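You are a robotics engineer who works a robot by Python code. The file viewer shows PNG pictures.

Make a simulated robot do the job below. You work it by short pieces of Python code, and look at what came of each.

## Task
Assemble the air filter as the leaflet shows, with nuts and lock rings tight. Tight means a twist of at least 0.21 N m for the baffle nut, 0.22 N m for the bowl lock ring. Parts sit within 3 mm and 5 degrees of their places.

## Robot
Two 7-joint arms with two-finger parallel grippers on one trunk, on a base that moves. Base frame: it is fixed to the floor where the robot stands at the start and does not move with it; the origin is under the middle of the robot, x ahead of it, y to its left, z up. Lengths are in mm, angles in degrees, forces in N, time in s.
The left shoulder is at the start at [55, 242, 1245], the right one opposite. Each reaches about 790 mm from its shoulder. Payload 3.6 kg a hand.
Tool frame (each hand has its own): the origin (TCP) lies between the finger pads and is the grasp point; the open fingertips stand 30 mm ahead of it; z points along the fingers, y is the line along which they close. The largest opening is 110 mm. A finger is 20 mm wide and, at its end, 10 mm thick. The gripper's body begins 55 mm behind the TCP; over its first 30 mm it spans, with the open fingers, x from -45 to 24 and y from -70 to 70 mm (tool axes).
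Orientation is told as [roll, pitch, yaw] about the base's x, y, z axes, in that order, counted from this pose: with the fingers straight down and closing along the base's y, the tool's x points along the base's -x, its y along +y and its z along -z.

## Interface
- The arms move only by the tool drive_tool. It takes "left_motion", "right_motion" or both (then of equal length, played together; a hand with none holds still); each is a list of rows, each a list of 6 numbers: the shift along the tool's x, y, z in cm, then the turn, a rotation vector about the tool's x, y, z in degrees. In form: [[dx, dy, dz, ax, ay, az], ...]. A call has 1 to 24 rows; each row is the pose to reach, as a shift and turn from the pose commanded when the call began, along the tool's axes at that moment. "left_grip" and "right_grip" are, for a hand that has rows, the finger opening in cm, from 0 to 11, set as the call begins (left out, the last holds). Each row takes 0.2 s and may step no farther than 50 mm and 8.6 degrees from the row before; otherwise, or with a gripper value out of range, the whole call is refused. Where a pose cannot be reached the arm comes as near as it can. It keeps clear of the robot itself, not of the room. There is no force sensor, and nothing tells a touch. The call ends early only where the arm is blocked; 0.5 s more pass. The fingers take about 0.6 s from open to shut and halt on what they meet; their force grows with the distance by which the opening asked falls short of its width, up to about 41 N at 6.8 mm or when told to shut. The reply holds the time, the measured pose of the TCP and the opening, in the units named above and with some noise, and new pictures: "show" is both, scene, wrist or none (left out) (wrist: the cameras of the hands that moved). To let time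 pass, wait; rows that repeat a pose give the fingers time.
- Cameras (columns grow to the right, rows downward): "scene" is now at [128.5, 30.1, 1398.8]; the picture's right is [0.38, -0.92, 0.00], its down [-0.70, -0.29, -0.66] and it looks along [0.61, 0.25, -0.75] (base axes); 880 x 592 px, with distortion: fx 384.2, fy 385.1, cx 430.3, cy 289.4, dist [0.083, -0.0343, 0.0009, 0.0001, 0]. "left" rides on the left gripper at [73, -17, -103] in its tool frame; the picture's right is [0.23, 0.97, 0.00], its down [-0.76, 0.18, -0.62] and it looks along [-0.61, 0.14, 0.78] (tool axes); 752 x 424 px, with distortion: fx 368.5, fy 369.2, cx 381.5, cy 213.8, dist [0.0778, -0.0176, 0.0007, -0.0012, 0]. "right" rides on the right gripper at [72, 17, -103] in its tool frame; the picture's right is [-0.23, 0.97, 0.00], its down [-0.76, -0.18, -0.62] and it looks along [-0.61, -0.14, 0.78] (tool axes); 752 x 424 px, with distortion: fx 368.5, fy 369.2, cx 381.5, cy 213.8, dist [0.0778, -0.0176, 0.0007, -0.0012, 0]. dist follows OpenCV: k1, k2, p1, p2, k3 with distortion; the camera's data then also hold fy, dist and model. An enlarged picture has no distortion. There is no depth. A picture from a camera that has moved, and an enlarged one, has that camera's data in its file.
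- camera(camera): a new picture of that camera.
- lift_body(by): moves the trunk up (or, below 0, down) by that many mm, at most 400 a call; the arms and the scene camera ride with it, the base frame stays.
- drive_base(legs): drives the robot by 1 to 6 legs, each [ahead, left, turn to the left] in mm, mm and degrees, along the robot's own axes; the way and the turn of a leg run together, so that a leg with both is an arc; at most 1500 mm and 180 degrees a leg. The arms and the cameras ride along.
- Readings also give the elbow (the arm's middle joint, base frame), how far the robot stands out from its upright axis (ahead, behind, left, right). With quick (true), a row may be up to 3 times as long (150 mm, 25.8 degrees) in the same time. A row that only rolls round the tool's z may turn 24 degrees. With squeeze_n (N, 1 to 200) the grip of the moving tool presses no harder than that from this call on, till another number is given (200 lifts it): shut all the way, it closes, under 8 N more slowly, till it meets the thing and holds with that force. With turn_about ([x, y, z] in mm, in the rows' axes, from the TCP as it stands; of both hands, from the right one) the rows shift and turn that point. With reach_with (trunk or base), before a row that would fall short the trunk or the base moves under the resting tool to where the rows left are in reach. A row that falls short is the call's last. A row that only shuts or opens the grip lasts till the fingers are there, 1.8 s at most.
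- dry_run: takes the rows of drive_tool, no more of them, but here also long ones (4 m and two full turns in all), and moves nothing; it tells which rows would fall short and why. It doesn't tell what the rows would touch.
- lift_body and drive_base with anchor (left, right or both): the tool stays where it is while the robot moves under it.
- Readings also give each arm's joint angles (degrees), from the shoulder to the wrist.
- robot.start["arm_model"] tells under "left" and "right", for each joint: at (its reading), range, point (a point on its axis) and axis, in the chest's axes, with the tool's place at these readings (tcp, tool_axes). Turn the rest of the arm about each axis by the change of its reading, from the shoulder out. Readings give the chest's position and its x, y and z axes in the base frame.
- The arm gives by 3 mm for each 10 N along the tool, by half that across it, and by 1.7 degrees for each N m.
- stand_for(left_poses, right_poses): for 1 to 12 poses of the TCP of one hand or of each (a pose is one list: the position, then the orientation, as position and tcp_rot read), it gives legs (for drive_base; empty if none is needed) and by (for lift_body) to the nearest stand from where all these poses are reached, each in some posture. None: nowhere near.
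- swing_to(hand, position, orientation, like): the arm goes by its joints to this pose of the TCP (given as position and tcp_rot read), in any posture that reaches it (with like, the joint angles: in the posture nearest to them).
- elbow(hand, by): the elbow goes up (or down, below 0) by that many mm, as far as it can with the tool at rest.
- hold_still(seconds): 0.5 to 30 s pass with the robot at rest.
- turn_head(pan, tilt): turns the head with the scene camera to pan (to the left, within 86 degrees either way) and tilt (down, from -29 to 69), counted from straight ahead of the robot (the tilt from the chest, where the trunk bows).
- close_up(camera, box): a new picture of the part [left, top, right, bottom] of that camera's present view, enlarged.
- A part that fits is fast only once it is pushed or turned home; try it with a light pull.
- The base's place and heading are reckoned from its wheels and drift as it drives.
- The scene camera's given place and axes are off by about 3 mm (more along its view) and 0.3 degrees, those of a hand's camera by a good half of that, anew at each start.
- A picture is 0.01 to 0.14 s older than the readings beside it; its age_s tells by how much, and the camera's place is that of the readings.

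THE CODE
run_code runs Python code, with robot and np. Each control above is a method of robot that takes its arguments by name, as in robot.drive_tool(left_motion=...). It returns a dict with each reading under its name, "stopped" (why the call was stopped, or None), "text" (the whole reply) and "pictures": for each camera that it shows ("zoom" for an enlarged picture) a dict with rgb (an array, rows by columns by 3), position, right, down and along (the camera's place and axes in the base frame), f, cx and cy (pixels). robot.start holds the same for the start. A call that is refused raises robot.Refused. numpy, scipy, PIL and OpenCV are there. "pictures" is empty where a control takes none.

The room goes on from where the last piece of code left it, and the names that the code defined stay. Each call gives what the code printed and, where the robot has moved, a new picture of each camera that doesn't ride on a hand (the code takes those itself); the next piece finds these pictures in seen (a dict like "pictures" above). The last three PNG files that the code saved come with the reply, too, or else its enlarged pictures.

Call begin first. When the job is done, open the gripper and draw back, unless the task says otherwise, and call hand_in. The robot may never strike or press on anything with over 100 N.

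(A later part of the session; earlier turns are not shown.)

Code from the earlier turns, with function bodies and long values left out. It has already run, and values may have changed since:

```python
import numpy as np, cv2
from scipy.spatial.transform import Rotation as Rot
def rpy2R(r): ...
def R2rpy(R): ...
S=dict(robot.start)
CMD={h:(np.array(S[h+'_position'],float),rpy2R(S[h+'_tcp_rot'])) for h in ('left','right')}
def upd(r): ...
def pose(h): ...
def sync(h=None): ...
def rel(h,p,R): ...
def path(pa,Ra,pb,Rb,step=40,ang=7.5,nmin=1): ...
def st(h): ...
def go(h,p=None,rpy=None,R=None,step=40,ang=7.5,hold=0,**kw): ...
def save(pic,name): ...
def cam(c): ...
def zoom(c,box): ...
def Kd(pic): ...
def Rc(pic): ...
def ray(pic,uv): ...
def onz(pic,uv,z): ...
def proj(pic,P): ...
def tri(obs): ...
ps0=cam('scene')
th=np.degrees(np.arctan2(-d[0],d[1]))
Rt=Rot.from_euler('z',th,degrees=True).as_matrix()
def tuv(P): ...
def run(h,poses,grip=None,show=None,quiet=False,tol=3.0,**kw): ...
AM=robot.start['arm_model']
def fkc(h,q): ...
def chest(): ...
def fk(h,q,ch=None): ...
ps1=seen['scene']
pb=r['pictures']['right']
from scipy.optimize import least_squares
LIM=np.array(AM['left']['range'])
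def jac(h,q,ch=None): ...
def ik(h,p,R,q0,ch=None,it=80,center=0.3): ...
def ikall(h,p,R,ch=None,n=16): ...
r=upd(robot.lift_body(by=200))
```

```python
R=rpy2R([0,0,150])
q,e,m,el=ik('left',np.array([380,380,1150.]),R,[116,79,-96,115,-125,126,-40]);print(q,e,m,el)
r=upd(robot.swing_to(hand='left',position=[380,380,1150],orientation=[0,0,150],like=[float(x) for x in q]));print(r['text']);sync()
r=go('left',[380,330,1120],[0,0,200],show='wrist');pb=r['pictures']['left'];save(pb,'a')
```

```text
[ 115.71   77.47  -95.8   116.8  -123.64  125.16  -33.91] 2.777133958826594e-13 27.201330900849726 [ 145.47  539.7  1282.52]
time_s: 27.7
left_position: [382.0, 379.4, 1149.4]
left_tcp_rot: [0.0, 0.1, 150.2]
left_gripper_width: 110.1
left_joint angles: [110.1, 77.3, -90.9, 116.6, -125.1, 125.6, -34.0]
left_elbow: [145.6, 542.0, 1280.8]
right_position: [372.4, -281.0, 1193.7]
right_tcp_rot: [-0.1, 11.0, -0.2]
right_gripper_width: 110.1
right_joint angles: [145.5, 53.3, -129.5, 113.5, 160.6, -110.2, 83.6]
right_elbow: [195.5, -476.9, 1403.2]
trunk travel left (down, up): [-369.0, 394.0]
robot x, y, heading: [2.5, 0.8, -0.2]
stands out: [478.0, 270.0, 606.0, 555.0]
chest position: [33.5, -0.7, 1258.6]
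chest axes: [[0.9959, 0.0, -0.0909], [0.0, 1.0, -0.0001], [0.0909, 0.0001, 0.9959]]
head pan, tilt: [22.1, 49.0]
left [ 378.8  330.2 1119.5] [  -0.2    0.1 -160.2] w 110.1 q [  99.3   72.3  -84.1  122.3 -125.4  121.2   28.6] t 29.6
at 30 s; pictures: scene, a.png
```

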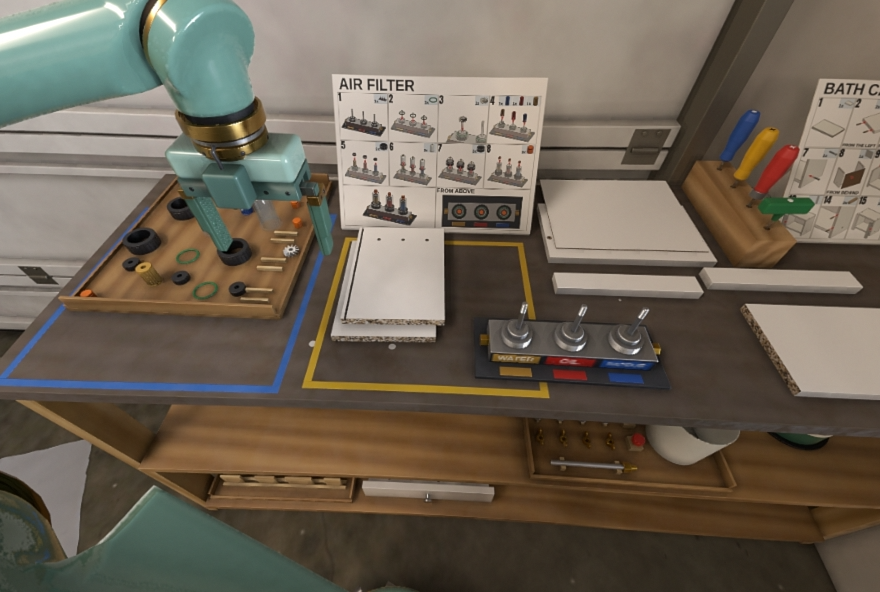

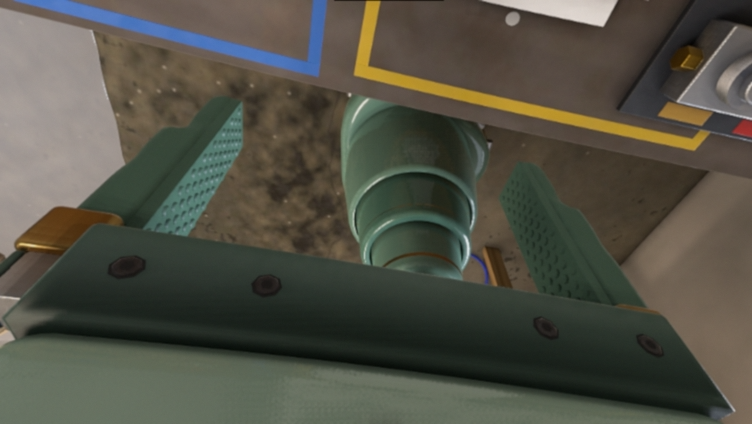

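```python
r=go('left',[300,520,1130],[0,-25,110],show='wrist');pb=r['pictures']['left'];save(pb,'a')
print(onz(pb,[[200,50],[400,50],[400,200],[500,100]],0))
r=upd(robot.turn_head(pan=86,tilt=25)); pc=r['pictures']['scene'];save(pc,'b')
r=upd(robot.turn_head(pan=22,tilt=45))
```

```text
STOPPED/SHORT None 33.22378665956064 15.422322420696805
time_s: 32.5
left_position: [311.9, 489.0, 1128.9]
left_tcp_rot: [-3.0, -21.3, 125.9]
left_gripper_width: 110.1
left_joint angles: [119.8, 89.0, -105.4, 120.5, -164.3, 156.5, -93.9]
left_elbow: [86.0, 557.8, 1264.9]
left hand out of reach, approached as far as the arm can: row 11 (row 11: joint 5 at its end (1 is at the shoulder); short by 3.0 mm and 1.0 degrees)
right_position: [372.4, -281.1, 1193.7]
right_tcp_rot: [-0.1, 11.0, -0.2]
right_gripper_width: 110.1
right_joint angles: [145.5, 53.3, -129.5, 113.5, 160.6, -110.2, 83.6]
right_elbow: [195.5, -476.9, 1403.2]
left joints allow a turn about the tool's z of: [80.0, -260.0]
trunk travel left (down, up): [-369.0, 394.0]
robot x, y, heading: [2.5, 0.8, -0.2]
stands out: [462.0, 270.0, 618.0, 555.0]
chest position: [33.6, -0.8, 1258.6]
chest axes: [[0.9959, 0.0, -0.0909], [0.0, 1.0, 0.0], [0.0909, 0.0, 0.9959]]
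head pan, tilt: [22.1, 49.0]
Traceback (most recent call last):
  File "code14", line 2, in <module>
    r=go('left',[300,520,1130],[0,-25,110],show='wrist');pb=r['pictures']['left'];save(pb,'a')
  File "code2", line 46, in go
    return run(h,ps+[ps[-1]]*hold,**kw)
  File "code9", line 15, in run
    print('STOPPED/SHORT',r['stopped'],ep,er); print(r['text']); sync(h); raise RuntimeError('stopped')
                                                                          ^^^^^^^^^^^^^^^^^^^^^^^^^^^^^
RuntimeError: stopped
at 32 s; pictures: scene
```

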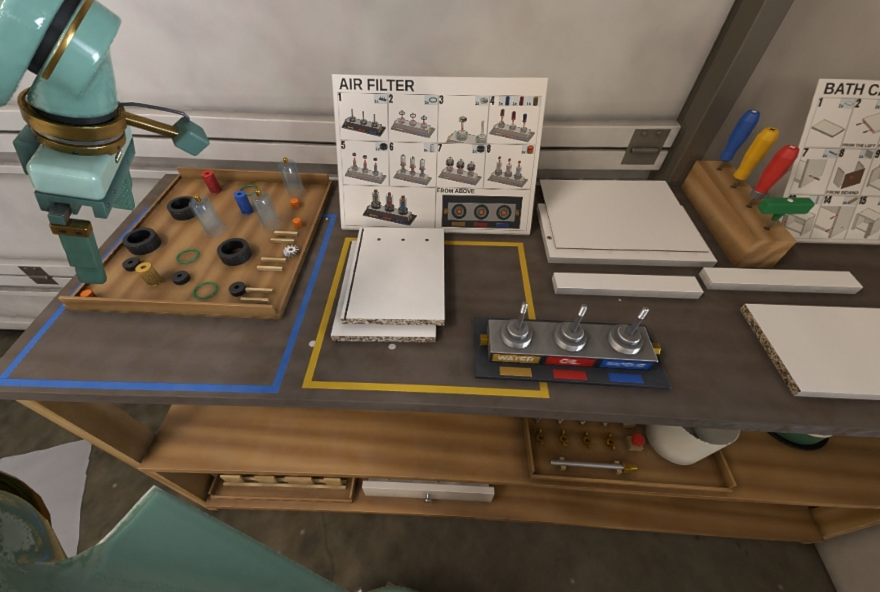

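```python
pb=cam('left');save(pb,'a')
r=go('left',[400,400,1130],[0,0,110])
r=upd(robot.turn_head(pan=86,tilt=25)); pc=r['pictures']['scene'];save(pc,'b')
r=upd(robot.turn_head(pan=22,tilt=45))
```

```text
left [ 402.9  398.1 1132.1] [  0.    0.1 110. ] w 110.1 q [ 109.8   76.3  -94.7  110.9 -124.5  120.5  -76.3] t 33.9
at 37 s; pictures: scene, a.png, b.png
```

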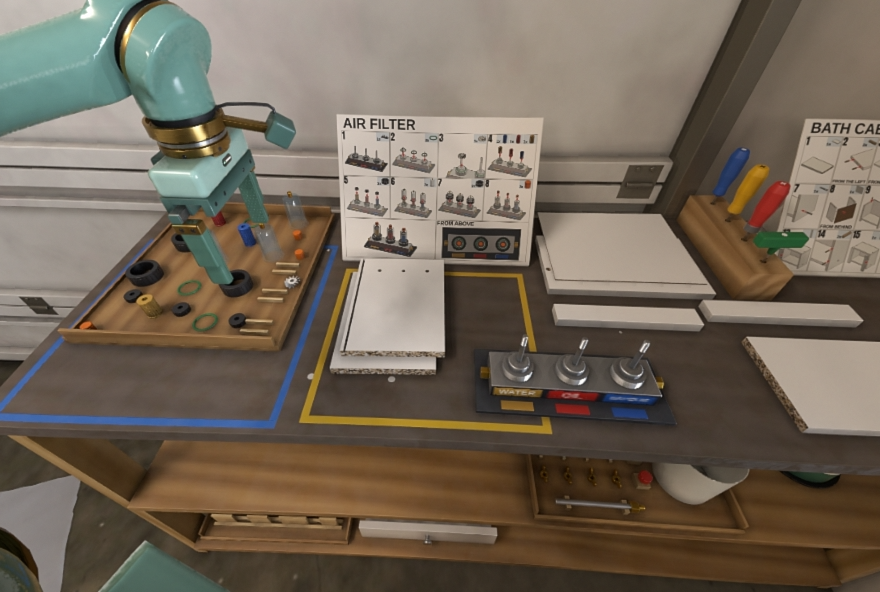

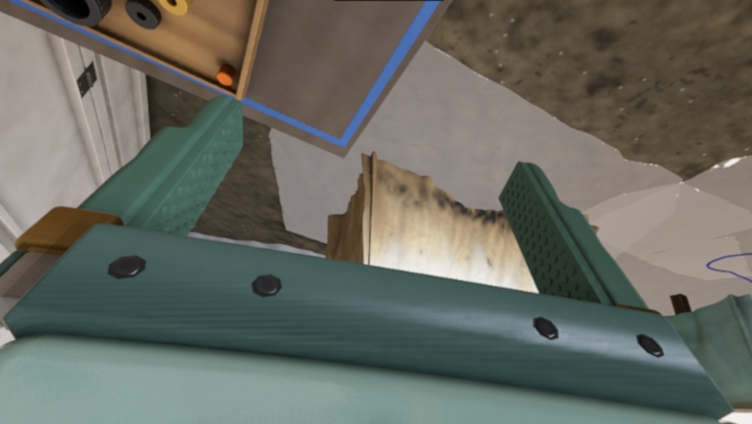

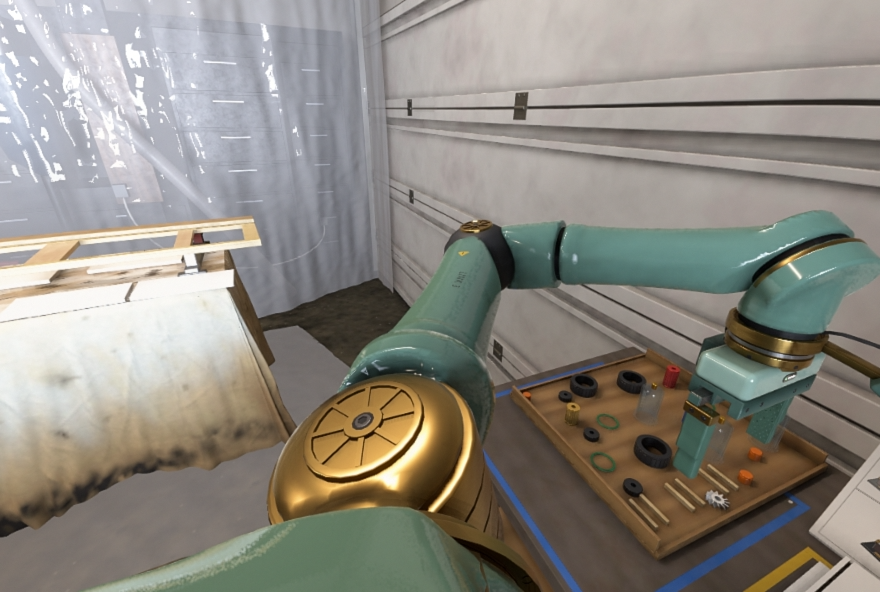

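```python
ps2=seen['scene']
print('hinge',tuv(tri([(ps0,(655,145)),(ps1,(692,62)),(ps2,(640,180))])[0]))
print('leaflet bl',tuv(onz(ps1,(291,167),838)),'br',tuv(onz(ps1,(543,171),838)))
print('leaflet tl',tuv(tri([(ps0,(333,68)),(ps2,(336,114))])[0]))
print('tray',tuv(onz(ps2,[(280,350),(60,338),(333,212)],838)))
A=[]
for i in range(8):
    r=upd(robot.hold_still(seconds=0.5));A.append(r['left_position']+r['left_tcp_rot']+r['chest position'])
A=np.array(A);print(A);print(A.std(0))
```

```text
hinge [1020.13 -488.34  925.26]
leaflet bl [795.17 219.08 838.  ] br [ 803.05 -208.76  838.  ]
leaflet tl [ 942.74  215.45 1104.93]
tray [[543.11 278.95 838.  ]
 [556.59 680.4  838.  ]
 [989.1  282.93 838.  ]]
[[ 403.   397.8 1131.6    0.     0.1  110.    33.6   -0.7 1258.6]
 [ 403.1  397.8 1131.6    0.     0.1  110.    33.6   -0.7 1258.6]
 [ 403.1  397.8 1131.6    0.     0.1  110.    33.6   -0.7 1258.6]
 [ 403.1  397.8 1131.6    0.     0.1  110.    33.6   -0.7 1258.6]
 [ 403.   397.8 1131.6    0.     0.1  110.    33.6   -0.7 1258.6]
 [ 403.1  397.8 1131.6    0.     0.1  110.    33.6   -0.7 1258.6]
 [ 403.1  397.8 1131.6    0.     0.1  110.    33.6   -0.7 1258.6]
 [ 403.1  397.8 1131.6    0.     0.1  110.    33.6   -0.7 1258.6]]
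[0.04 0.   0.   0.   0.   0.   0.   0.   0.  ]
at 41 s; pictures: scene
```

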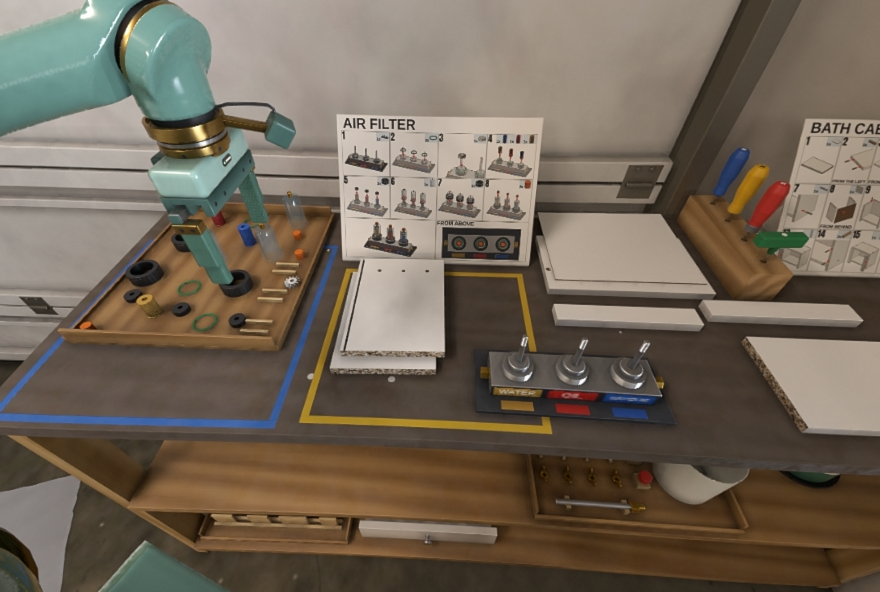

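```python
def T(u,v,z): return Rt@np.array([u,v,z],float)
def drive_to(u,v,hd):
    x,y,a=S['robot x, y, heading'];P=T(u,v,0)
    d=Rot.from_euler('z',-a,degrees=True).apply([P[0]-x,P[1]-y,0])
    legs=[[float(d[0]),float(d[1]),0.]]
    if abs(th+hd-a)>0.5: legs.append([0,0,float(th+hd-a)])
    r=upd(robot.drive_base(legs=legs));print(r['text']);sync();
    x,y,a=S['robot x, y, heading'];print(tuv([x,y,0]),a-th);return r
r=drive_to(70,400,-50)
r=upd(robot.turn_head(pan=55,tilt=50))
```

```text
time_s: 46.1
left_position: [472.9, 542.6, 1131.9]
left_tcp_rot: [0.0, 0.0, 80.0]
left_gripper_width: 110.1
left_joint angles: [109.8, 76.4, -94.7, 111.1, -124.5, 120.5, -76.2]
left_elbow: [321.7, 786.4, 1277.6]
right_position: [107.8, -29.7, 1193.6]
right_tcp_rot: [-0.1, 10.9, -30.1]
right_gripper_width: 110.1
right_joint angles: [145.5, 53.3, -129.5, 113.5, 160.6, -110.2, 83.6]
right_elbow: [-144.6, -117.8, 1404.3]
trunk travel left (down, up): [-372.0, 391.0]
robot x, y, heading: [-74.4, 398.1, -30.1]
stands out: [472.0, 314.0, 604.0, 555.0]
chest position: [-45.9, 384.0, 1258.5]
chest axes: [[0.8623, -0.4982, -0.091], [0.5003, 0.8659, -0.0004], [0.079, -0.0452, 0.9959]]
head pan, tilt: [22.1, 44.9]
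[ 63.02 400.06   0.  ] -49.63710686315008
at 48 s; pictures: scene
```

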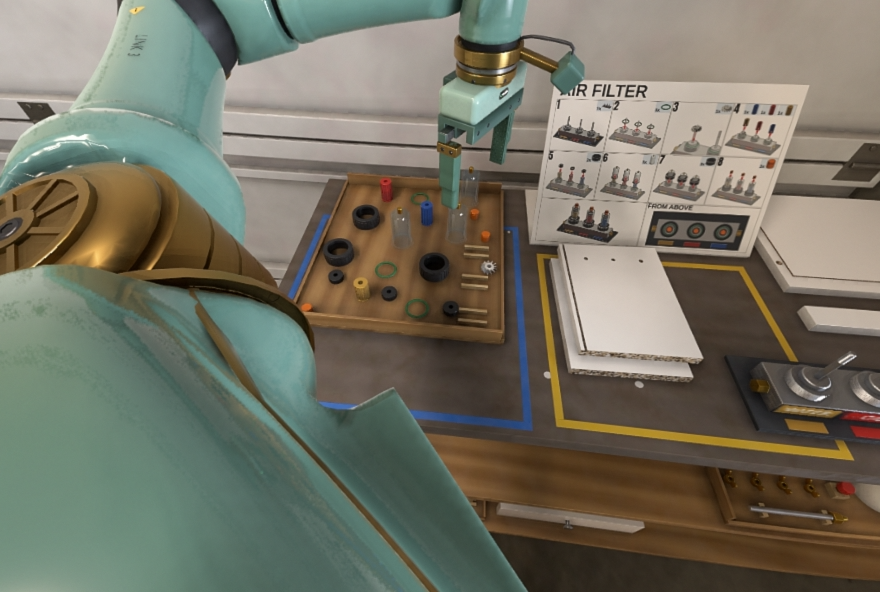

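```python
def roll(h,deg,stepdeg=20,**kw):
    p,R=CMD[h];n=int(np.ceil(abs(deg)/stepdeg))
    out=None;k=0
    per=int(170//stepdeg)
    while k<n:
        m=min(per,n-k)
        out=run(h,[(p,R@Rot.from_euler('z',deg*j/n,degrees=True).as_matrix()) for j in range(k+1,k+m+1)],quiet=True,**kw);k+=m
    return out
roll('right',-170);st('right')
pb=cam('right');save(pb,'a')
```

```text
right [ 104.7  -29.6 1193.2] [  1.8 -10.6 139.9] w 110.1 q [ 122.6   59.6 -100.3  114.   163.6 -129.3  -67.7] t 50.9
at 51 s; pictures: scene, a.png
```

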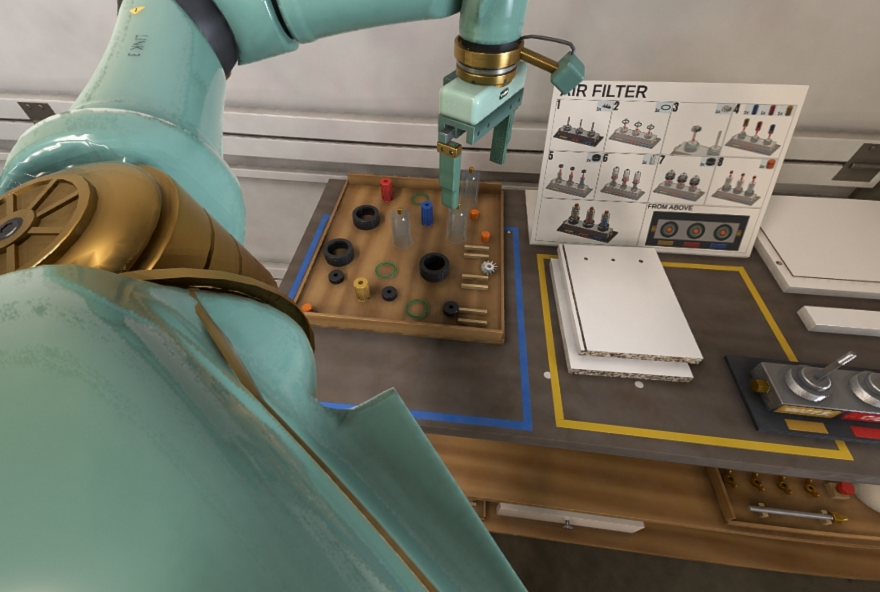

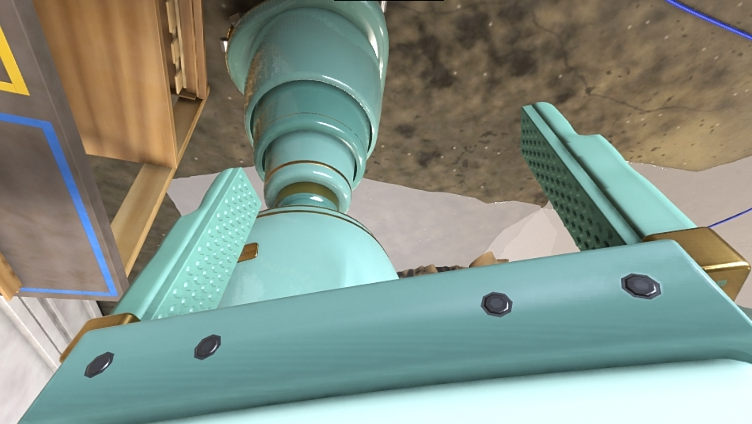

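```python
def settle(h='left'):
    upd(robot.hold_still(seconds=0.5)); sync(h)
def Rv(yaw,tilt=0,tdir=0):
    # yaw in table frame; tilt the fingers towards table azimuth tdir
    ax=Rot.from_euler('z',th+tdir,degrees=True).apply([0,-1,0])
    return Rot.from_rotvec(ax*np.radians(tilt)).as_matrix()@rpy2R([0,0,th+yaw])
roll('right',120);st('right')
settle()
r=go('left',T(680,450,1060),R=Rv(90))
r=upd(robot.lift_body(by=-190,anchor='left'));print(r['text']);sync()
```

```text
right [ 105.4  -30.2 1196.4] [ 8.2  7.2 20.1] w 110.1 q [ 143.6   54.5 -126.7  113.7  160.7 -112.4   36.1] t 52.5
left [ 489.9  652.4 1060.3] [  0.2   0.2 109.5] w 110.1 q [ 100.5   90.6  -96.6  106.6 -124.5  107.6  -58.8] t 54.4
time_s: 57.1
left_position: [491.8, 651.7, 1059.2]
left_tcp_rot: [0.1, 0.3, 109.4]
left_gripper_width: 110.1
left_joint angles: [113.4, 92.7, -73.9, 108.8, -146.8, 154.7, -88.4]
left_elbow: [298.7, 823.6, 1118.6]
left hand out of reach, approached as far as the arm can: row 1
right_position: [106.8, -30.2, 1051.9]
right_tcp_rot: [8.3, 7.1, 20.7]
right_gripper_width: 110.1
right_joint angles: [154.1, 60.5, -124.7, 123.4, 162.9, -115.4, 43.3]
right_elbow: [-136.4, -145.4, 1238.5]
trunk travel left (down, up): [-229.0, 534.0]
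robot x, y, heading: [-74.5, 398.1, -30.1]
stands out: [462.0, 314.0, 613.0, 575.0]
chest position: [-6.3, 360.2, 1116.8]
chest axes: [[0.8454, -0.4873, -0.2186], [0.4994, 0.8664, -0.0002], [0.1895, -0.109, 0.9758]]
head pan, tilt: [55.0, 50.1]
at 57 s; pictures: scene
```

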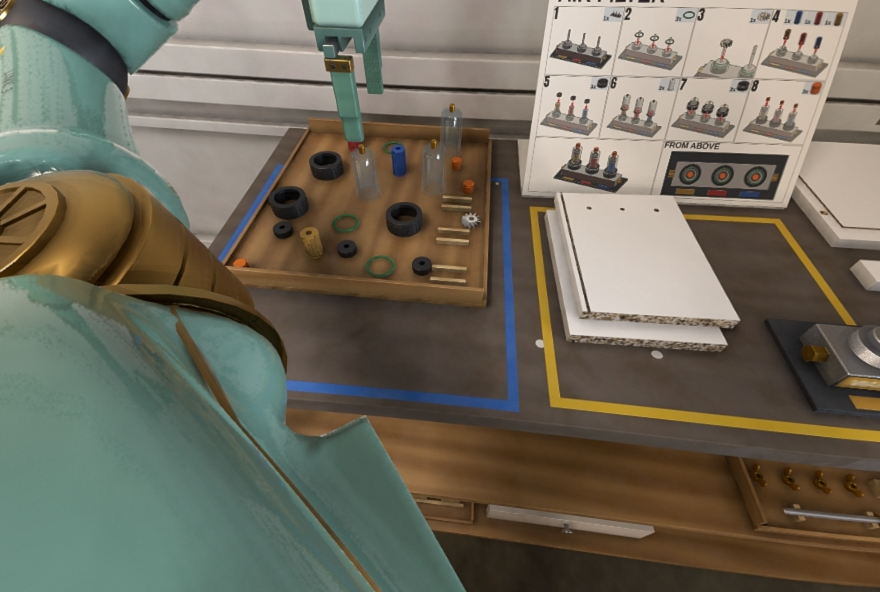

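```python
r=upd(robot.elbow(hand='left',by=100));settle();st('left');print(S['left_elbow'])
def goto(p,R=None,h='left',tol=0.4,**kw):
    R=CMD[h][1] if R is None else R
    p=np.array(p,float)
    go(h,p,R=R,quiet=True,**kw)
    for k in range(3):
        settle(h)
        pp,RR=pose(h)
        if np.linalg.norm(pp-p)<tol and np.degrees(Rot.from_matrix(RR.T@R).magnitude())<0.25: break
        go(h,p,R=R,quiet=True)
    else: settle(h)
def shot(c='left'):
    r=upd(robot.camera(camera=c));pic=r['pictures'][c]
    if c!='scene': pic['tool']=pose(c)
    return pic
def tile(pics,name,cols=2,scale=1.0):
    ims=[p['rgb'] if isinstance(p,dict) else p for p in pics]
    ims=[cv2.resize(np.ascontiguousarray(i),None,fx=scale,fy=scale,interpolation=cv2.INTER_AREA) for i in ims]
    H=max(i.shape[0] for i in ims);W=max(i.shape[1] for i in ims)
    rows=(len(ims)+cols-1)//cols;out=np.zeros((H*rows,W*cols,3),np.uint8)
    for k,i in enumerate(ims): out[k//cols*H:k//cols*H+i.shape[0],k%cols*W:k%cols*W+i.shape[1]]=i
    save(out,name)
CAL=[]
tg=np.array([640,470])
for yaw,z,off in [(90,1000,30),(135,1000,30),(180,1000,30),(225,1000,30),(270,1000,30),(315,1000,30)]:
    d=np.array([np.cos(np.radians(yaw)),np.sin(np.radians(yaw))])
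    c=tg-off*d
    goto(T(c[0],c[1],z),Rv(yaw));st('left')
    CAL.append(shot())
tile(CAL,'a')
```

```text
left [ 492.1  652.7 1059.2] [  0.2   0.2 109.4] w 110.1 q [  38.3  111.1  -16.1  108.9 -106.4  115.1  -66.7] t 60.0
[260.5, 826.2, 1216.4]
left [456.2 627.  999.4] [ -0.1   0.1 109.5] w 110.1 q [  48.   108.8  -30.9  122.3 -107.2  105.   -52.2] t 65.4
left [ 471.7  642.7 1001.5] [ -0.3  -0.1 154.7] w 110.1 q [  50.8  107.8  -33.1  118.2 -109.6  108.2  -12.4] t 70.9
left [ 475.8  666.4 1000.1] [  -0.4    0.3 -160.7] w 110.1 q [  56.6  108.8  -39.9  115.9 -110.6  108.4   27.7] t 76.2
left [ 458.7  684.4 1001.5] [   0.1   -0.2 -115.2] w 110.1 q [  63.9  112.9  -47.5  117.9 -108.8  107.4   70.7] t 81.8
left [436.8 686.7 999.4] [  0.2   0.4 -70.3] w 110.1 q [  70.2  115.5  -52.9  123.1 -109.7  108.   116.9] t 87.0
left [418.7 670.9 999.2] [ -0.1  -0.2 -25.4] w 110.1 q [  76.4  114.8  -56.2  127.5 -111.5  110.9  164.6] t 92.0
at 92 s; pictures: scene, a.png
```

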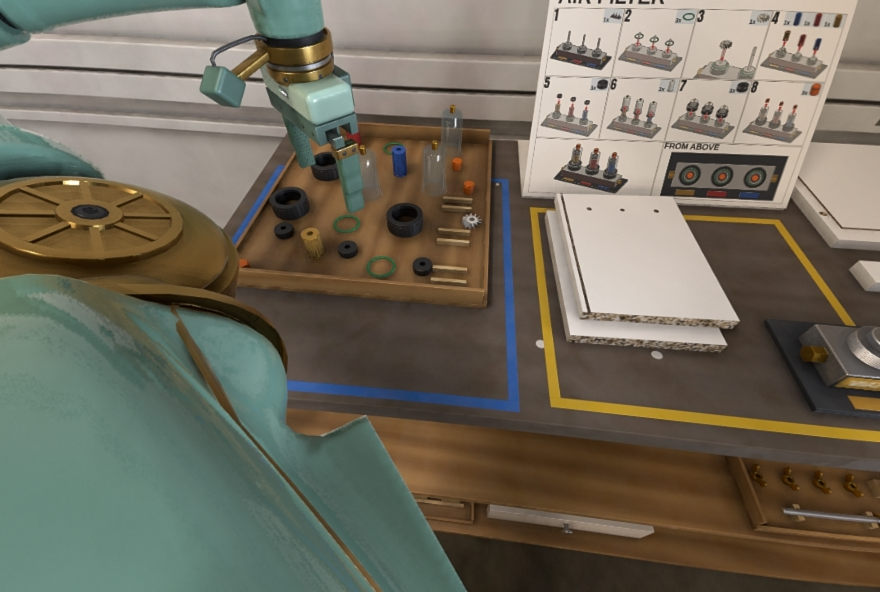

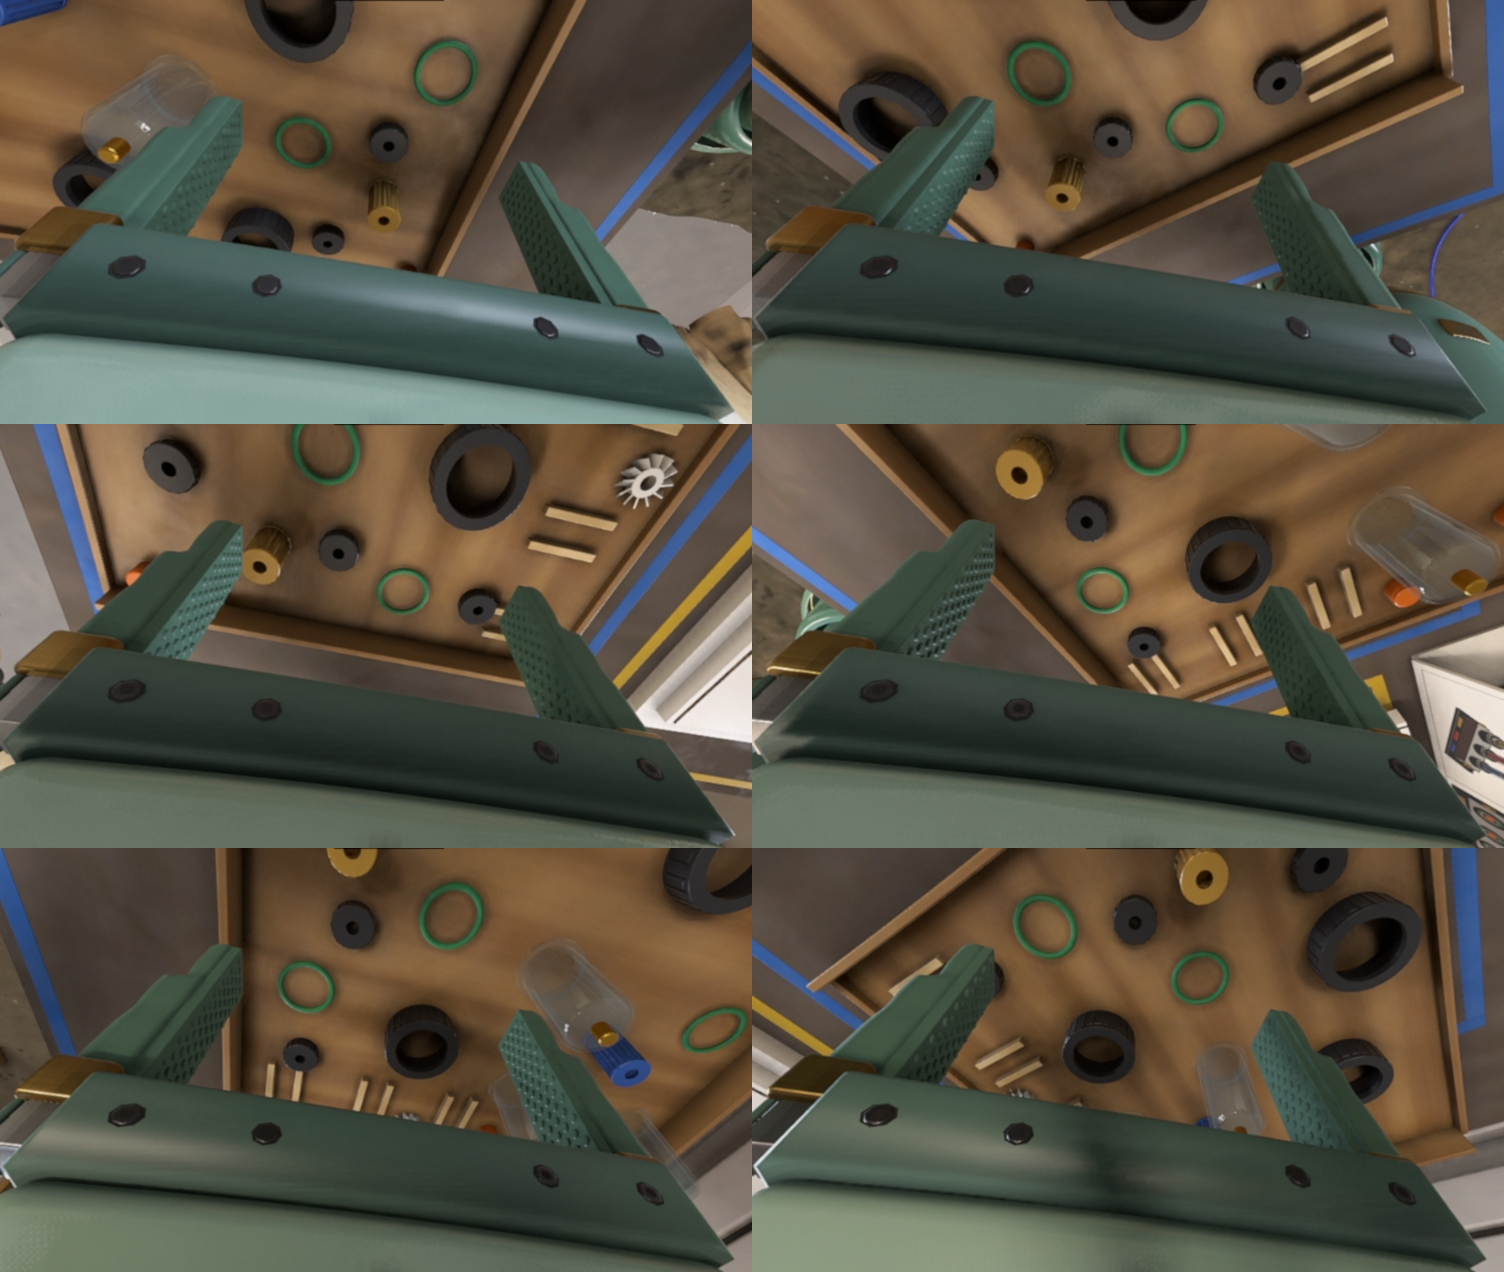

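```python
goto(T(640,470,1010),Rv(200),tol=9)
p0,Ra=pose('left')
def raw(row,n=1):
    r=upd(robot.drive_tool(left_motion=[row]*n));p,R=pose('left');a=Ra.T@(p-p0),np.degrees(Rot.from_matrix(Ra.T@R).as_rotvec())
    upd(robot.hold_still(seconds=0.5));p,R=pose('left');print(row,a[0],a[1],'|',Ra.T@(p-p0),np.degrees(Rot.from_matrix(Ra.T@R).as_rotvec()),np.array(S['left_joint angles']),S['chest position'][2])
for i in range(3): raw([0,0,0,0,0,0])
for i in range(4): raw([0.1,0,0,0,0,0])
for i in range(4): raw([-0.1,0,0,0,0,0])
for i in range(3): raw([0,0,0.1,0,0,0])
for i in range(3): raw([0,0,-0.1,0,0,0])
for i in range(3): raw([0,0,0,0,0,0],6)
```

```text
[0, 0, 0, 0, 0, 0] [0. 0. 0.] [0. 0. 0.] | [0. 0. 0.] [0. 0. 0.] [  61.3  111.7  -42.   122.  -108.3  109.3   51. ] 1116.3
[0, 0, 0, 0, 0, 0] [0. 0. 0.] [0. 0. 0.] | [0. 0. 0.] [0. 0. 0.] [  61.3  111.7  -42.   122.  -108.3  109.3   51. ] 1116.3
[0, 0, 0, 0, 0, 0] [0. 0. 0.] [0. 0. 0.] | [0. 0. 0.] [0. 0. 0.] [  61.3  111.7  -42.   122.  -108.3  109.3   51. ] 1116.3
[0.1, 0, 0, 0, 0, 0] [0. 0. 0.] [0. 0. 0.] | [0. 0. 0.] [0. 0. 0.] [  61.3  111.7  -42.   122.  -108.3  109.3   51. ] 1116.3
[0.1, 0, 0, 0, 0, 0] [ 1.83 -1.73 -0.8 ] [0. 0. 0.] | [ 1.76 -1.65 -0.7 ] [0. 0. 0.] [  61.1  111.7  -41.9  121.6 -108.3  109.3   50.6] 1116.3
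[0.1, 0, 0, 0, 0, 0] [ 3.31 -0.37  1.08] [0. 0. 0.] | [ 3.31 -0.37  1.08] [0. 0. 0.] [  60.9  111.5  -41.8  121.4 -108.5  109.3   50.5] 1116.3
[0.1, 0, 0, 0, 0, 0] [ 3.35 -1.37 -1.31] [0. 0. 0.] | [ 3.35 -1.37 -1.31] [0. 0. 0.] [  61.   111.7  -41.8  121.3 -108.4  109.4   50.3] 1116.3
[-0.1, 0, 0, 0, 0, 0] [ 2.17 -1.06 -1.81] [0. 0. 0.] | [ 2.09 -1.12 -1.81] [0. 0. 0.] [  61.   111.7  -41.7  121.5 -108.3  109.4   50.5] 1116.3
[-0.1, 0, 0, 0, 0, 0] [ 0.49 -0.76 -1.  ] [0. 0. 0.] | [ 0.48 -0.9  -0.9 ] [0. 0. 0.] [  61.   111.7  -41.7  121.8 -108.3  109.5   50.7] 1116.3
[-0.1, 0, 0, 0, 0, 0] [-0.74 -1.78 -0.99] [0. 0. 0.] | [-0.8  -1.71 -0.99] [0. 0. 0.] [  61.1  111.7  -41.7  121.9 -108.3  109.4   50.9] 1116.3
[-0.1, 0, 0, 0, 0, 0] [-1.21 -1.53 -1.89] [0. 0. 0.] | [-1.28 -1.45 -1.79] [0. 0. 0.] [  61.2  111.8  -41.8  122.2 -108.2  109.4   51.1] 1116.3
[0, 0, 0.1, 0, 0, 0] [-1.14 -0.82 -0.99] [0. 0. 0.] | [-1.14 -0.82 -0.89] [0. 0. 0.] [  61.3  111.9  -42.1  122.3 -108.1  109.    51.2] 1116.3
[0, 0, 0.1, 0, 0, 0] [-1.37 -1.79 -0.19] [0. 0. 0.] | [-1.13 -1.46  0.31] [0. 0. 0.] [  61.4  112.   -42.4  122.3 -108.1  108.8   51.2] 1116.3
[0, 0, 0.1, 0, 0, 0] [-1.31 -2.    2.31] [0. 0. 0.] | [-1.31 -2.    2.31] [0. 0. 0.] [  61.5  111.9  -42.7  122.5 -108.1  108.5   51.5] 1116.3
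[0, 0, -0.1, 0, 0, 0] [-1.13 -1.59  2.01] [0. 0. 0.] | [-1.13 -1.59  2.01] [0. 0. 0.] [  61.3  111.8  -42.3  122.4 -108.2  108.8   51.4] 1116.3
[0, 0, -0.1, 0, 0, 0] [-1.06 -1.54 -0.39] [0. 0. 0.] | [-1.06 -1.54 -0.29] [0. 0. 0.] [  61.2  112.   -42.1  122.2 -108.1  109.    51.1] 1116.3
[0, 0, -0.1, 0, 0, 0] [-0.24 -1.76 -0.89] [0. 0. 0.] | [-0.16 -1.69 -0.99] [0. 0. 0.] [  61.3  112.1  -42.1  122.2 -108.   109.    50.9] 1116.3
[0, 0, 0, 0, 0, 0] [-0.16 -1.69 -0.89] [0. 0. 0.] | [-0.16 -1.69 -0.89] [0. 0. 0.] [  61.3  112.1  -42.1  122.2 -108.   109.    50.9] 1116.3
[0, 0, 0, 0, 0, 0] [-0.16 -1.69 -0.89] [0. 0. 0.] | [-0.16 -1.69 -0.89] [0. 0. 0.] [  61.3  112.1  -42.1  122.2 -108.   109.    50.9] 1116.3
[0, 0, 0, 0, 0, 0] [-0.16 -1.69 -0.89] [0. 0. 0.] | [-0.16 -1.69 -0.89] [0. 0. 0.] [  61.3  112.1  -42.1  122.2 -108.   109.    50.9] 1116.3
at 122 s; pictures: scene
```

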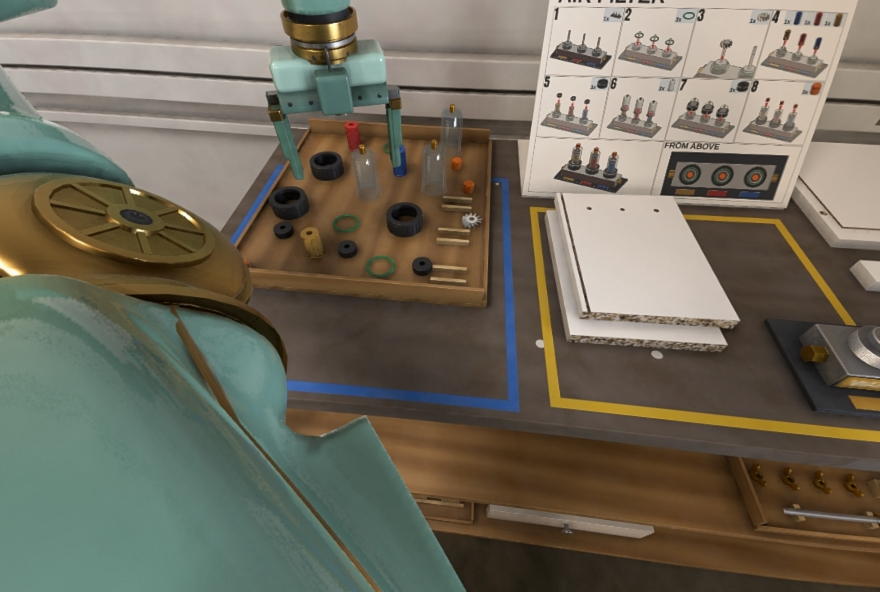

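```python
def greenw(rgb):
    f=rgb.astype(float);return (f[...,1]-f[...,0])/(f.sum(2)/3+10)
def ringfit(pic,c,z,r0=21.5,show=False):
    # rectified patch on plane z, fit centre line of a green ring
    c=np.array(c[:2],float)
    g=greenw(pic['rgb']).astype(np.float32)
    for it in range(4):
        a=np.linspace(0,2*np.pi,72,endpoint=False);rr=np.linspace(r0-8,r0+8,65) if it<2 else np.linspace(r0-5,r0+5,65)
        P=np.stack([c[0]+np.outer(np.cos(a),rr),c[1]+np.outer(np.sin(a),rr),np.full((72,65),z)],-1)
        uv=proj(pic,P.reshape(-1,3)).reshape(72,65,2).astype(np.float32)
        v=cv2.remap(g,uv[...,0],uv[...,1],cv2.INTER_LINEAR,borderValue=-1)
        lo=np.median(np.minimum(v[:,0],v[:,-1]));hi=v.max(1)
        w=np.clip((v-(lo+hi[:,None])/2)/(hi[:,None]-lo+1e-6)*4+0.5,0,1)
        ok=(hi>0.15)&(w[:,0]<0.1)&(w[:,-1]<0.1)&(v.min(1)>-0.99)
        if ok.sum()<20: return None
        rm=(w*rr).sum(1)/w.sum(1).clip(1e-6);wd=w.sum(1)*(rr[1]-rr[0])
        A=np.c_[np.cos(a),np.sin(a),np.ones(72)]
        s=least_squares(lambda s:(A@s-rm)[ok],[0,0,r0],loss='soft_l1',f_scale=0.1).x
        Q=np.c_[c[0]+np.cos(a)*rm,c[1]+np.sin(a)*rm,np.full(72,z)]
        c=c+s[:2];r0=s[2]
    return dict(c=c,r=r0,w=np.median(wd[ok]),n=ok.sum(),uv=proj(pic,Q[ok]),res=np.std((A@s-rm)[ok]))
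c1=tri([(CAL[0],(446,73)),(CAL[2],(403,167)),(CAL[4],(306,139))]);c2=tri([(CAL[0],(303,143)),(CAL[1],(288,73)),(CAL[4],(451,69)),(CAL[5],(448,130))]);print(c1,c2)
c1=c1[0];c2=c2[0]
pic=shot();f=ringfit(pic,c1,c1[2]);print({k:v for k,v in f.items() if k!='uv'})
p0,Ra=pose('left');ref=pic;f0=f
def camonly(pic):
    q=dict(ref);q['rgb']=pic['rgb'];f=ringfit(q,c1,c1[2]);return -(Ra.T@np.r_[f['c']-f0['c'],0])[:2],f['r']/f0['r']
cum=np.zeros(3)
for d in [(0.5,0,0)]*4+[(-0.5,0,0)]*4+[(0,0.5,0)]*4+[(0,-1,0)]*2+[(20,0,0),(-20,0,0),(0,20,0),(0,-20,0)]:
    cum+=d;upd(robot.drive_tool(left_motion=[[d[0]/10,d[1]/10,d[2]/10,0,0,0]]));upd(robot.hold_still(seconds=0.5));pic=shot()
    o=camonly(pic);print('cmd',cum,'read',Ra.T@(pose('left')[0]-p0),'campos',Ra.T@(pic['position']-ref['position']),'seen',o[0],round(o[1],4))
```

```text
(array([418.53, 610.38, 848.33]), [[0.3, -0.6], [-0.8, -0.0], [0.3, 0.5]]) (array([476.97, 708.42, 849.71]), [[1.2, -0.2], [-2.8, -0.8], [-0.8, 0.9], [-0.4, -0.1]])
{'c': array([416.5 , 608.27]), 'r': np.float64(19.047666074058014), 'w': np.float64(4.309609234333038), 'n': np.int64(72), 'res': np.float64(0.04357985833270489)}
cmd [0.5 0.  0. ] read [ 1.05 -0.17 -0.5 ] campos [ 1.98  0.74 -1.11] seen [0.87 0.69] 0.9986
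cmd [1. 0. 0.] read [ 1.05 -0.17 -0.5 ] campos [ 1.98  0.74 -1.21] seen [0.86 0.69] 0.9986
cmd [1.5 0.  0. ] read [ 1.23  0.24 -0.11] campos [ 2.16  1.15 -0.72] seen [1.31 1.02] 1.0004
cmd [2. 0. 0.] read [ 0.69 -0.21 -0.4 ] campos [ 2.94  1.15 -0.02] seen [1.74 1.32] 1.0014
cmd [1.5 0.  0. ] read [-0.08 -0.06  0.  ] campos [1.44 1.72 1.09] seen [1.17 1.41] 1.003
cmd [1. 0. 0.] read [-0.08 -0.06  0.  ] campos [1.44 1.72 1.19] seen [1.18 1.39] 1.0031
cmd [0.5 0.  0. ] read [-0.08 -0.06  0.  ] campos [1.44 1.72 1.19] seen [1.19 1.38] 1.0031
cmd [0. 0. 0.] read [-0.14  0.01  0.2 ] campos [ 1.32  1.23 -0.21] seen [0.13 1.55] 1.0009
cmd [0.  0.5 0. ] read [-0.06  0.08  0.2 ] campos [ 1.46  1.22 -0.21] seen [0.14 1.56] 1.0007
cmd [0. 1. 0.] read [0.18 0.41 0.7 ] campos [1.64 1.63 0.19] seen [0.57 1.87] 1.0025
cmd [0.  1.5 0. ] read [0.16 2.48 1.39] campos [0.8  2.49 0.49] seen [-0.09  2.44] 1.0015
cmd [0. 2. 0.] read [0.07 2.27 0.79] campos [ 0.97  2.89 -0.02] seen [-0.16  2.91] 0.9997
cmd [0. 1. 0.] read [0.53 1.09 0.39] campos [ 0.78  0.78 -1.01] seen [0.31 1.4 ] 0.9975
cmd [0. 0. 0.] read [-0.75  0.28  0.1 ] campos [1.32 0.45 0.19] seen [-0.01  0.49] 0.9987
Traceback (most recent call last):
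  File "code22", line 32, in <module>
    o=camonly(pic);print('cmd',cum,'read',Ra.T@(pose('left')[0]-p0),'campos',Ra.T@(pic['position']-ref['position']),'seen',o[0],round(o[1],4))
  File "code22", line 28, in camonly
    q=dict(ref);q['rgb']=pic['rgb'];f=ringfit(q,c1,c1[2]);return -(Ra.T@np.r_[f['c']-f0['c'],0])[:2],f['r']/f0['r']
                                                                              ~^^^^^
TypeError: 'NoneType' object is not subscriptable
at 135 s; pictures: scene
```

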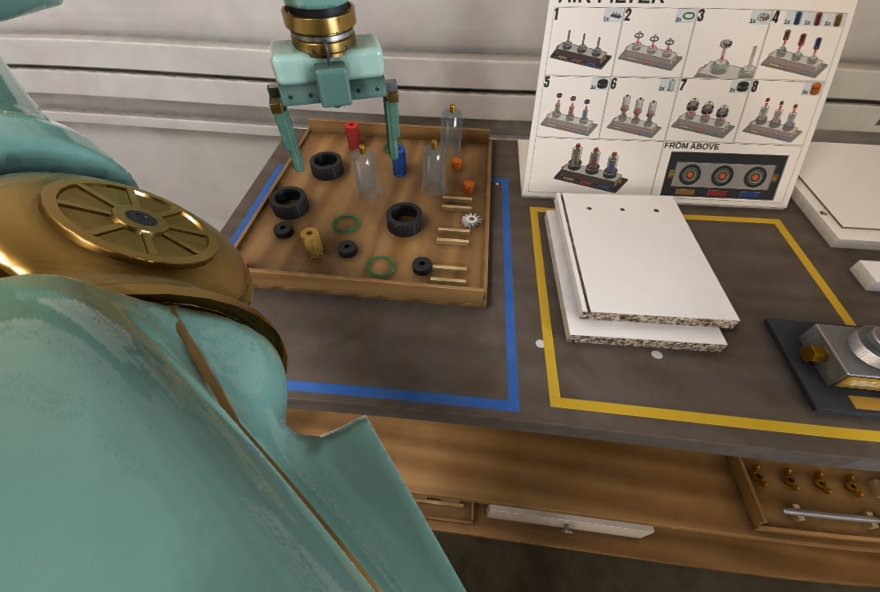

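```python
def absync(p,R,h='left'):
    r=upd(robot.swing_to(hand=h,position=[float(x) for x in p],orientation=[float(x) for x in R2rpy(R)],like=S[h+'_joint angles']))
    if r['stopped']: print(r['text'])
    CMD[h]=(np.array(p,float),R);return r
def wait(t=0.5): return upd(robot.hold_still(seconds=t))
def shot(c='left'):
    r=upd(robot.camera(camera=c));pic=r['pictures'][c]
    if c!='scene': pic['tool']=pose(c);pic['cmd']=CMD[c];pic['q']=S[c+'_joint angles'];pic['w']=S[c+'_gripper_width']
    return pic
def err(h='left'):
    p,R=pose(h);return np.r_[p-CMD[h][0],np.degrees(Rot.from_matrix(R@CMD[h][1].T).as_rotvec())]
absync(np.r_[c1[:2],1000],Rv(200));wait();print(err())
CAL2=[]
for z,yaws in ((925,range(100,311,30)),(975,range(310,99,-30))):
    for yaw in yaws:
        if yaw in(100,310) :
            if z==925 and yaw==100: roll('left',100)
        go('left',np.r_[c1[:2],z],R=Rv(yaw),quiet=True);wait();CAL2.append(shot());print(z,yaw,err(),np.array(S['left_joint angles']))
tile(CAL2[:8:2],'a')
```

```text
[ 0.77 -1.18 -1.2   0.08  0.06  0.36]
925 100 [ 0.77  3.32  0.3   0.22  0.01 -0.04] [  51.7  108.   -47.4  133.2 -111.2   90.3  -27.2]
925 130 [-0.03  0.42 -1.4   0.05  0.09  0.26] [  53.4  107.6  -48.8  133.4 -111.7   91.     2.9]
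925 160 [ 0.97  0.22  0.8   0.    0.2  -0.14] [  56.7  106.6  -51.   133.  -112.8   93.1   31.7]
925 190 [ 0.77  0.42  0.6  -0.1   0.17 -0.04] [  58.2  106.   -52.1  133.  -113.3   94.    61.7]
925 220 [-0.43 -0.38 -1.3   0.04 -0.14 -0.04] [  61.9  105.3  -55.3  133.4 -115.1   95.4   91.7]
925 250 [ 1.17  1.22 -1.    0.1   0.1   0.16] [  63.3  105.   -56.3  133.2 -115.4   96.4  121.2]
925 280 [-0.73 -0.08  1.4   0.08  0.27 -0.14] [  67.1  104.7  -59.   133.2 -116.1   98.2  150.1]
925 310 [-0.73  0.42 -0.1  -0.07  0.27 -0.04] [ 111.6  102.9  -95.2  133.6 -126.9  114.8  172.3]
975 310 [ 0.17 -1.68 -0.7  -0.07  0.27 -0.04] [ 112.4  101.   -85.1  132.3 -126.6  127.2  166.3]
975 280 [ 0.77  0.22 -0.9   0.05 -0.09 -0.04] [ 109.4  101.5  -81.5  132.5 -126.2  127.   136.2]
975 250 [ 0.07 -0.28 -1.4   0.1  -0.    0.16] [ 104.7  101.7  -77.5  132.4 -124.7  125.2  107.2]
975 220 [ 0.77  0.22 -0.8   0.05  0.09 -0.04] [ 104.2  101.6  -77.1  132.1 -124.7  125.2   76.9]
975 190 [ 0.07  0.02 -0.7   0.17  0.1   0.06] [  99.5  101.8  -73.1  132.4 -123.4  123.6   48.1]
975 160 [ 0.97  0.32  0.5   0.    0.   -0.04] [  97.8  102.2  -71.   132.4 -122.5  123.2   18. ]
975 130 [ 0.97  0.52 -0.7   0.02  0.22 -0.04] [  93.   102.3  -67.1  132.2 -121.3  121.4  -11.2]
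975 100 [ 0.77  0.82 -0.1   0.22  0.01  0.16] [  90.7  102.7  -65.2  132.3 -120.7  120.6  -40.7]
at 166 s; pictures: scene, a.png
```

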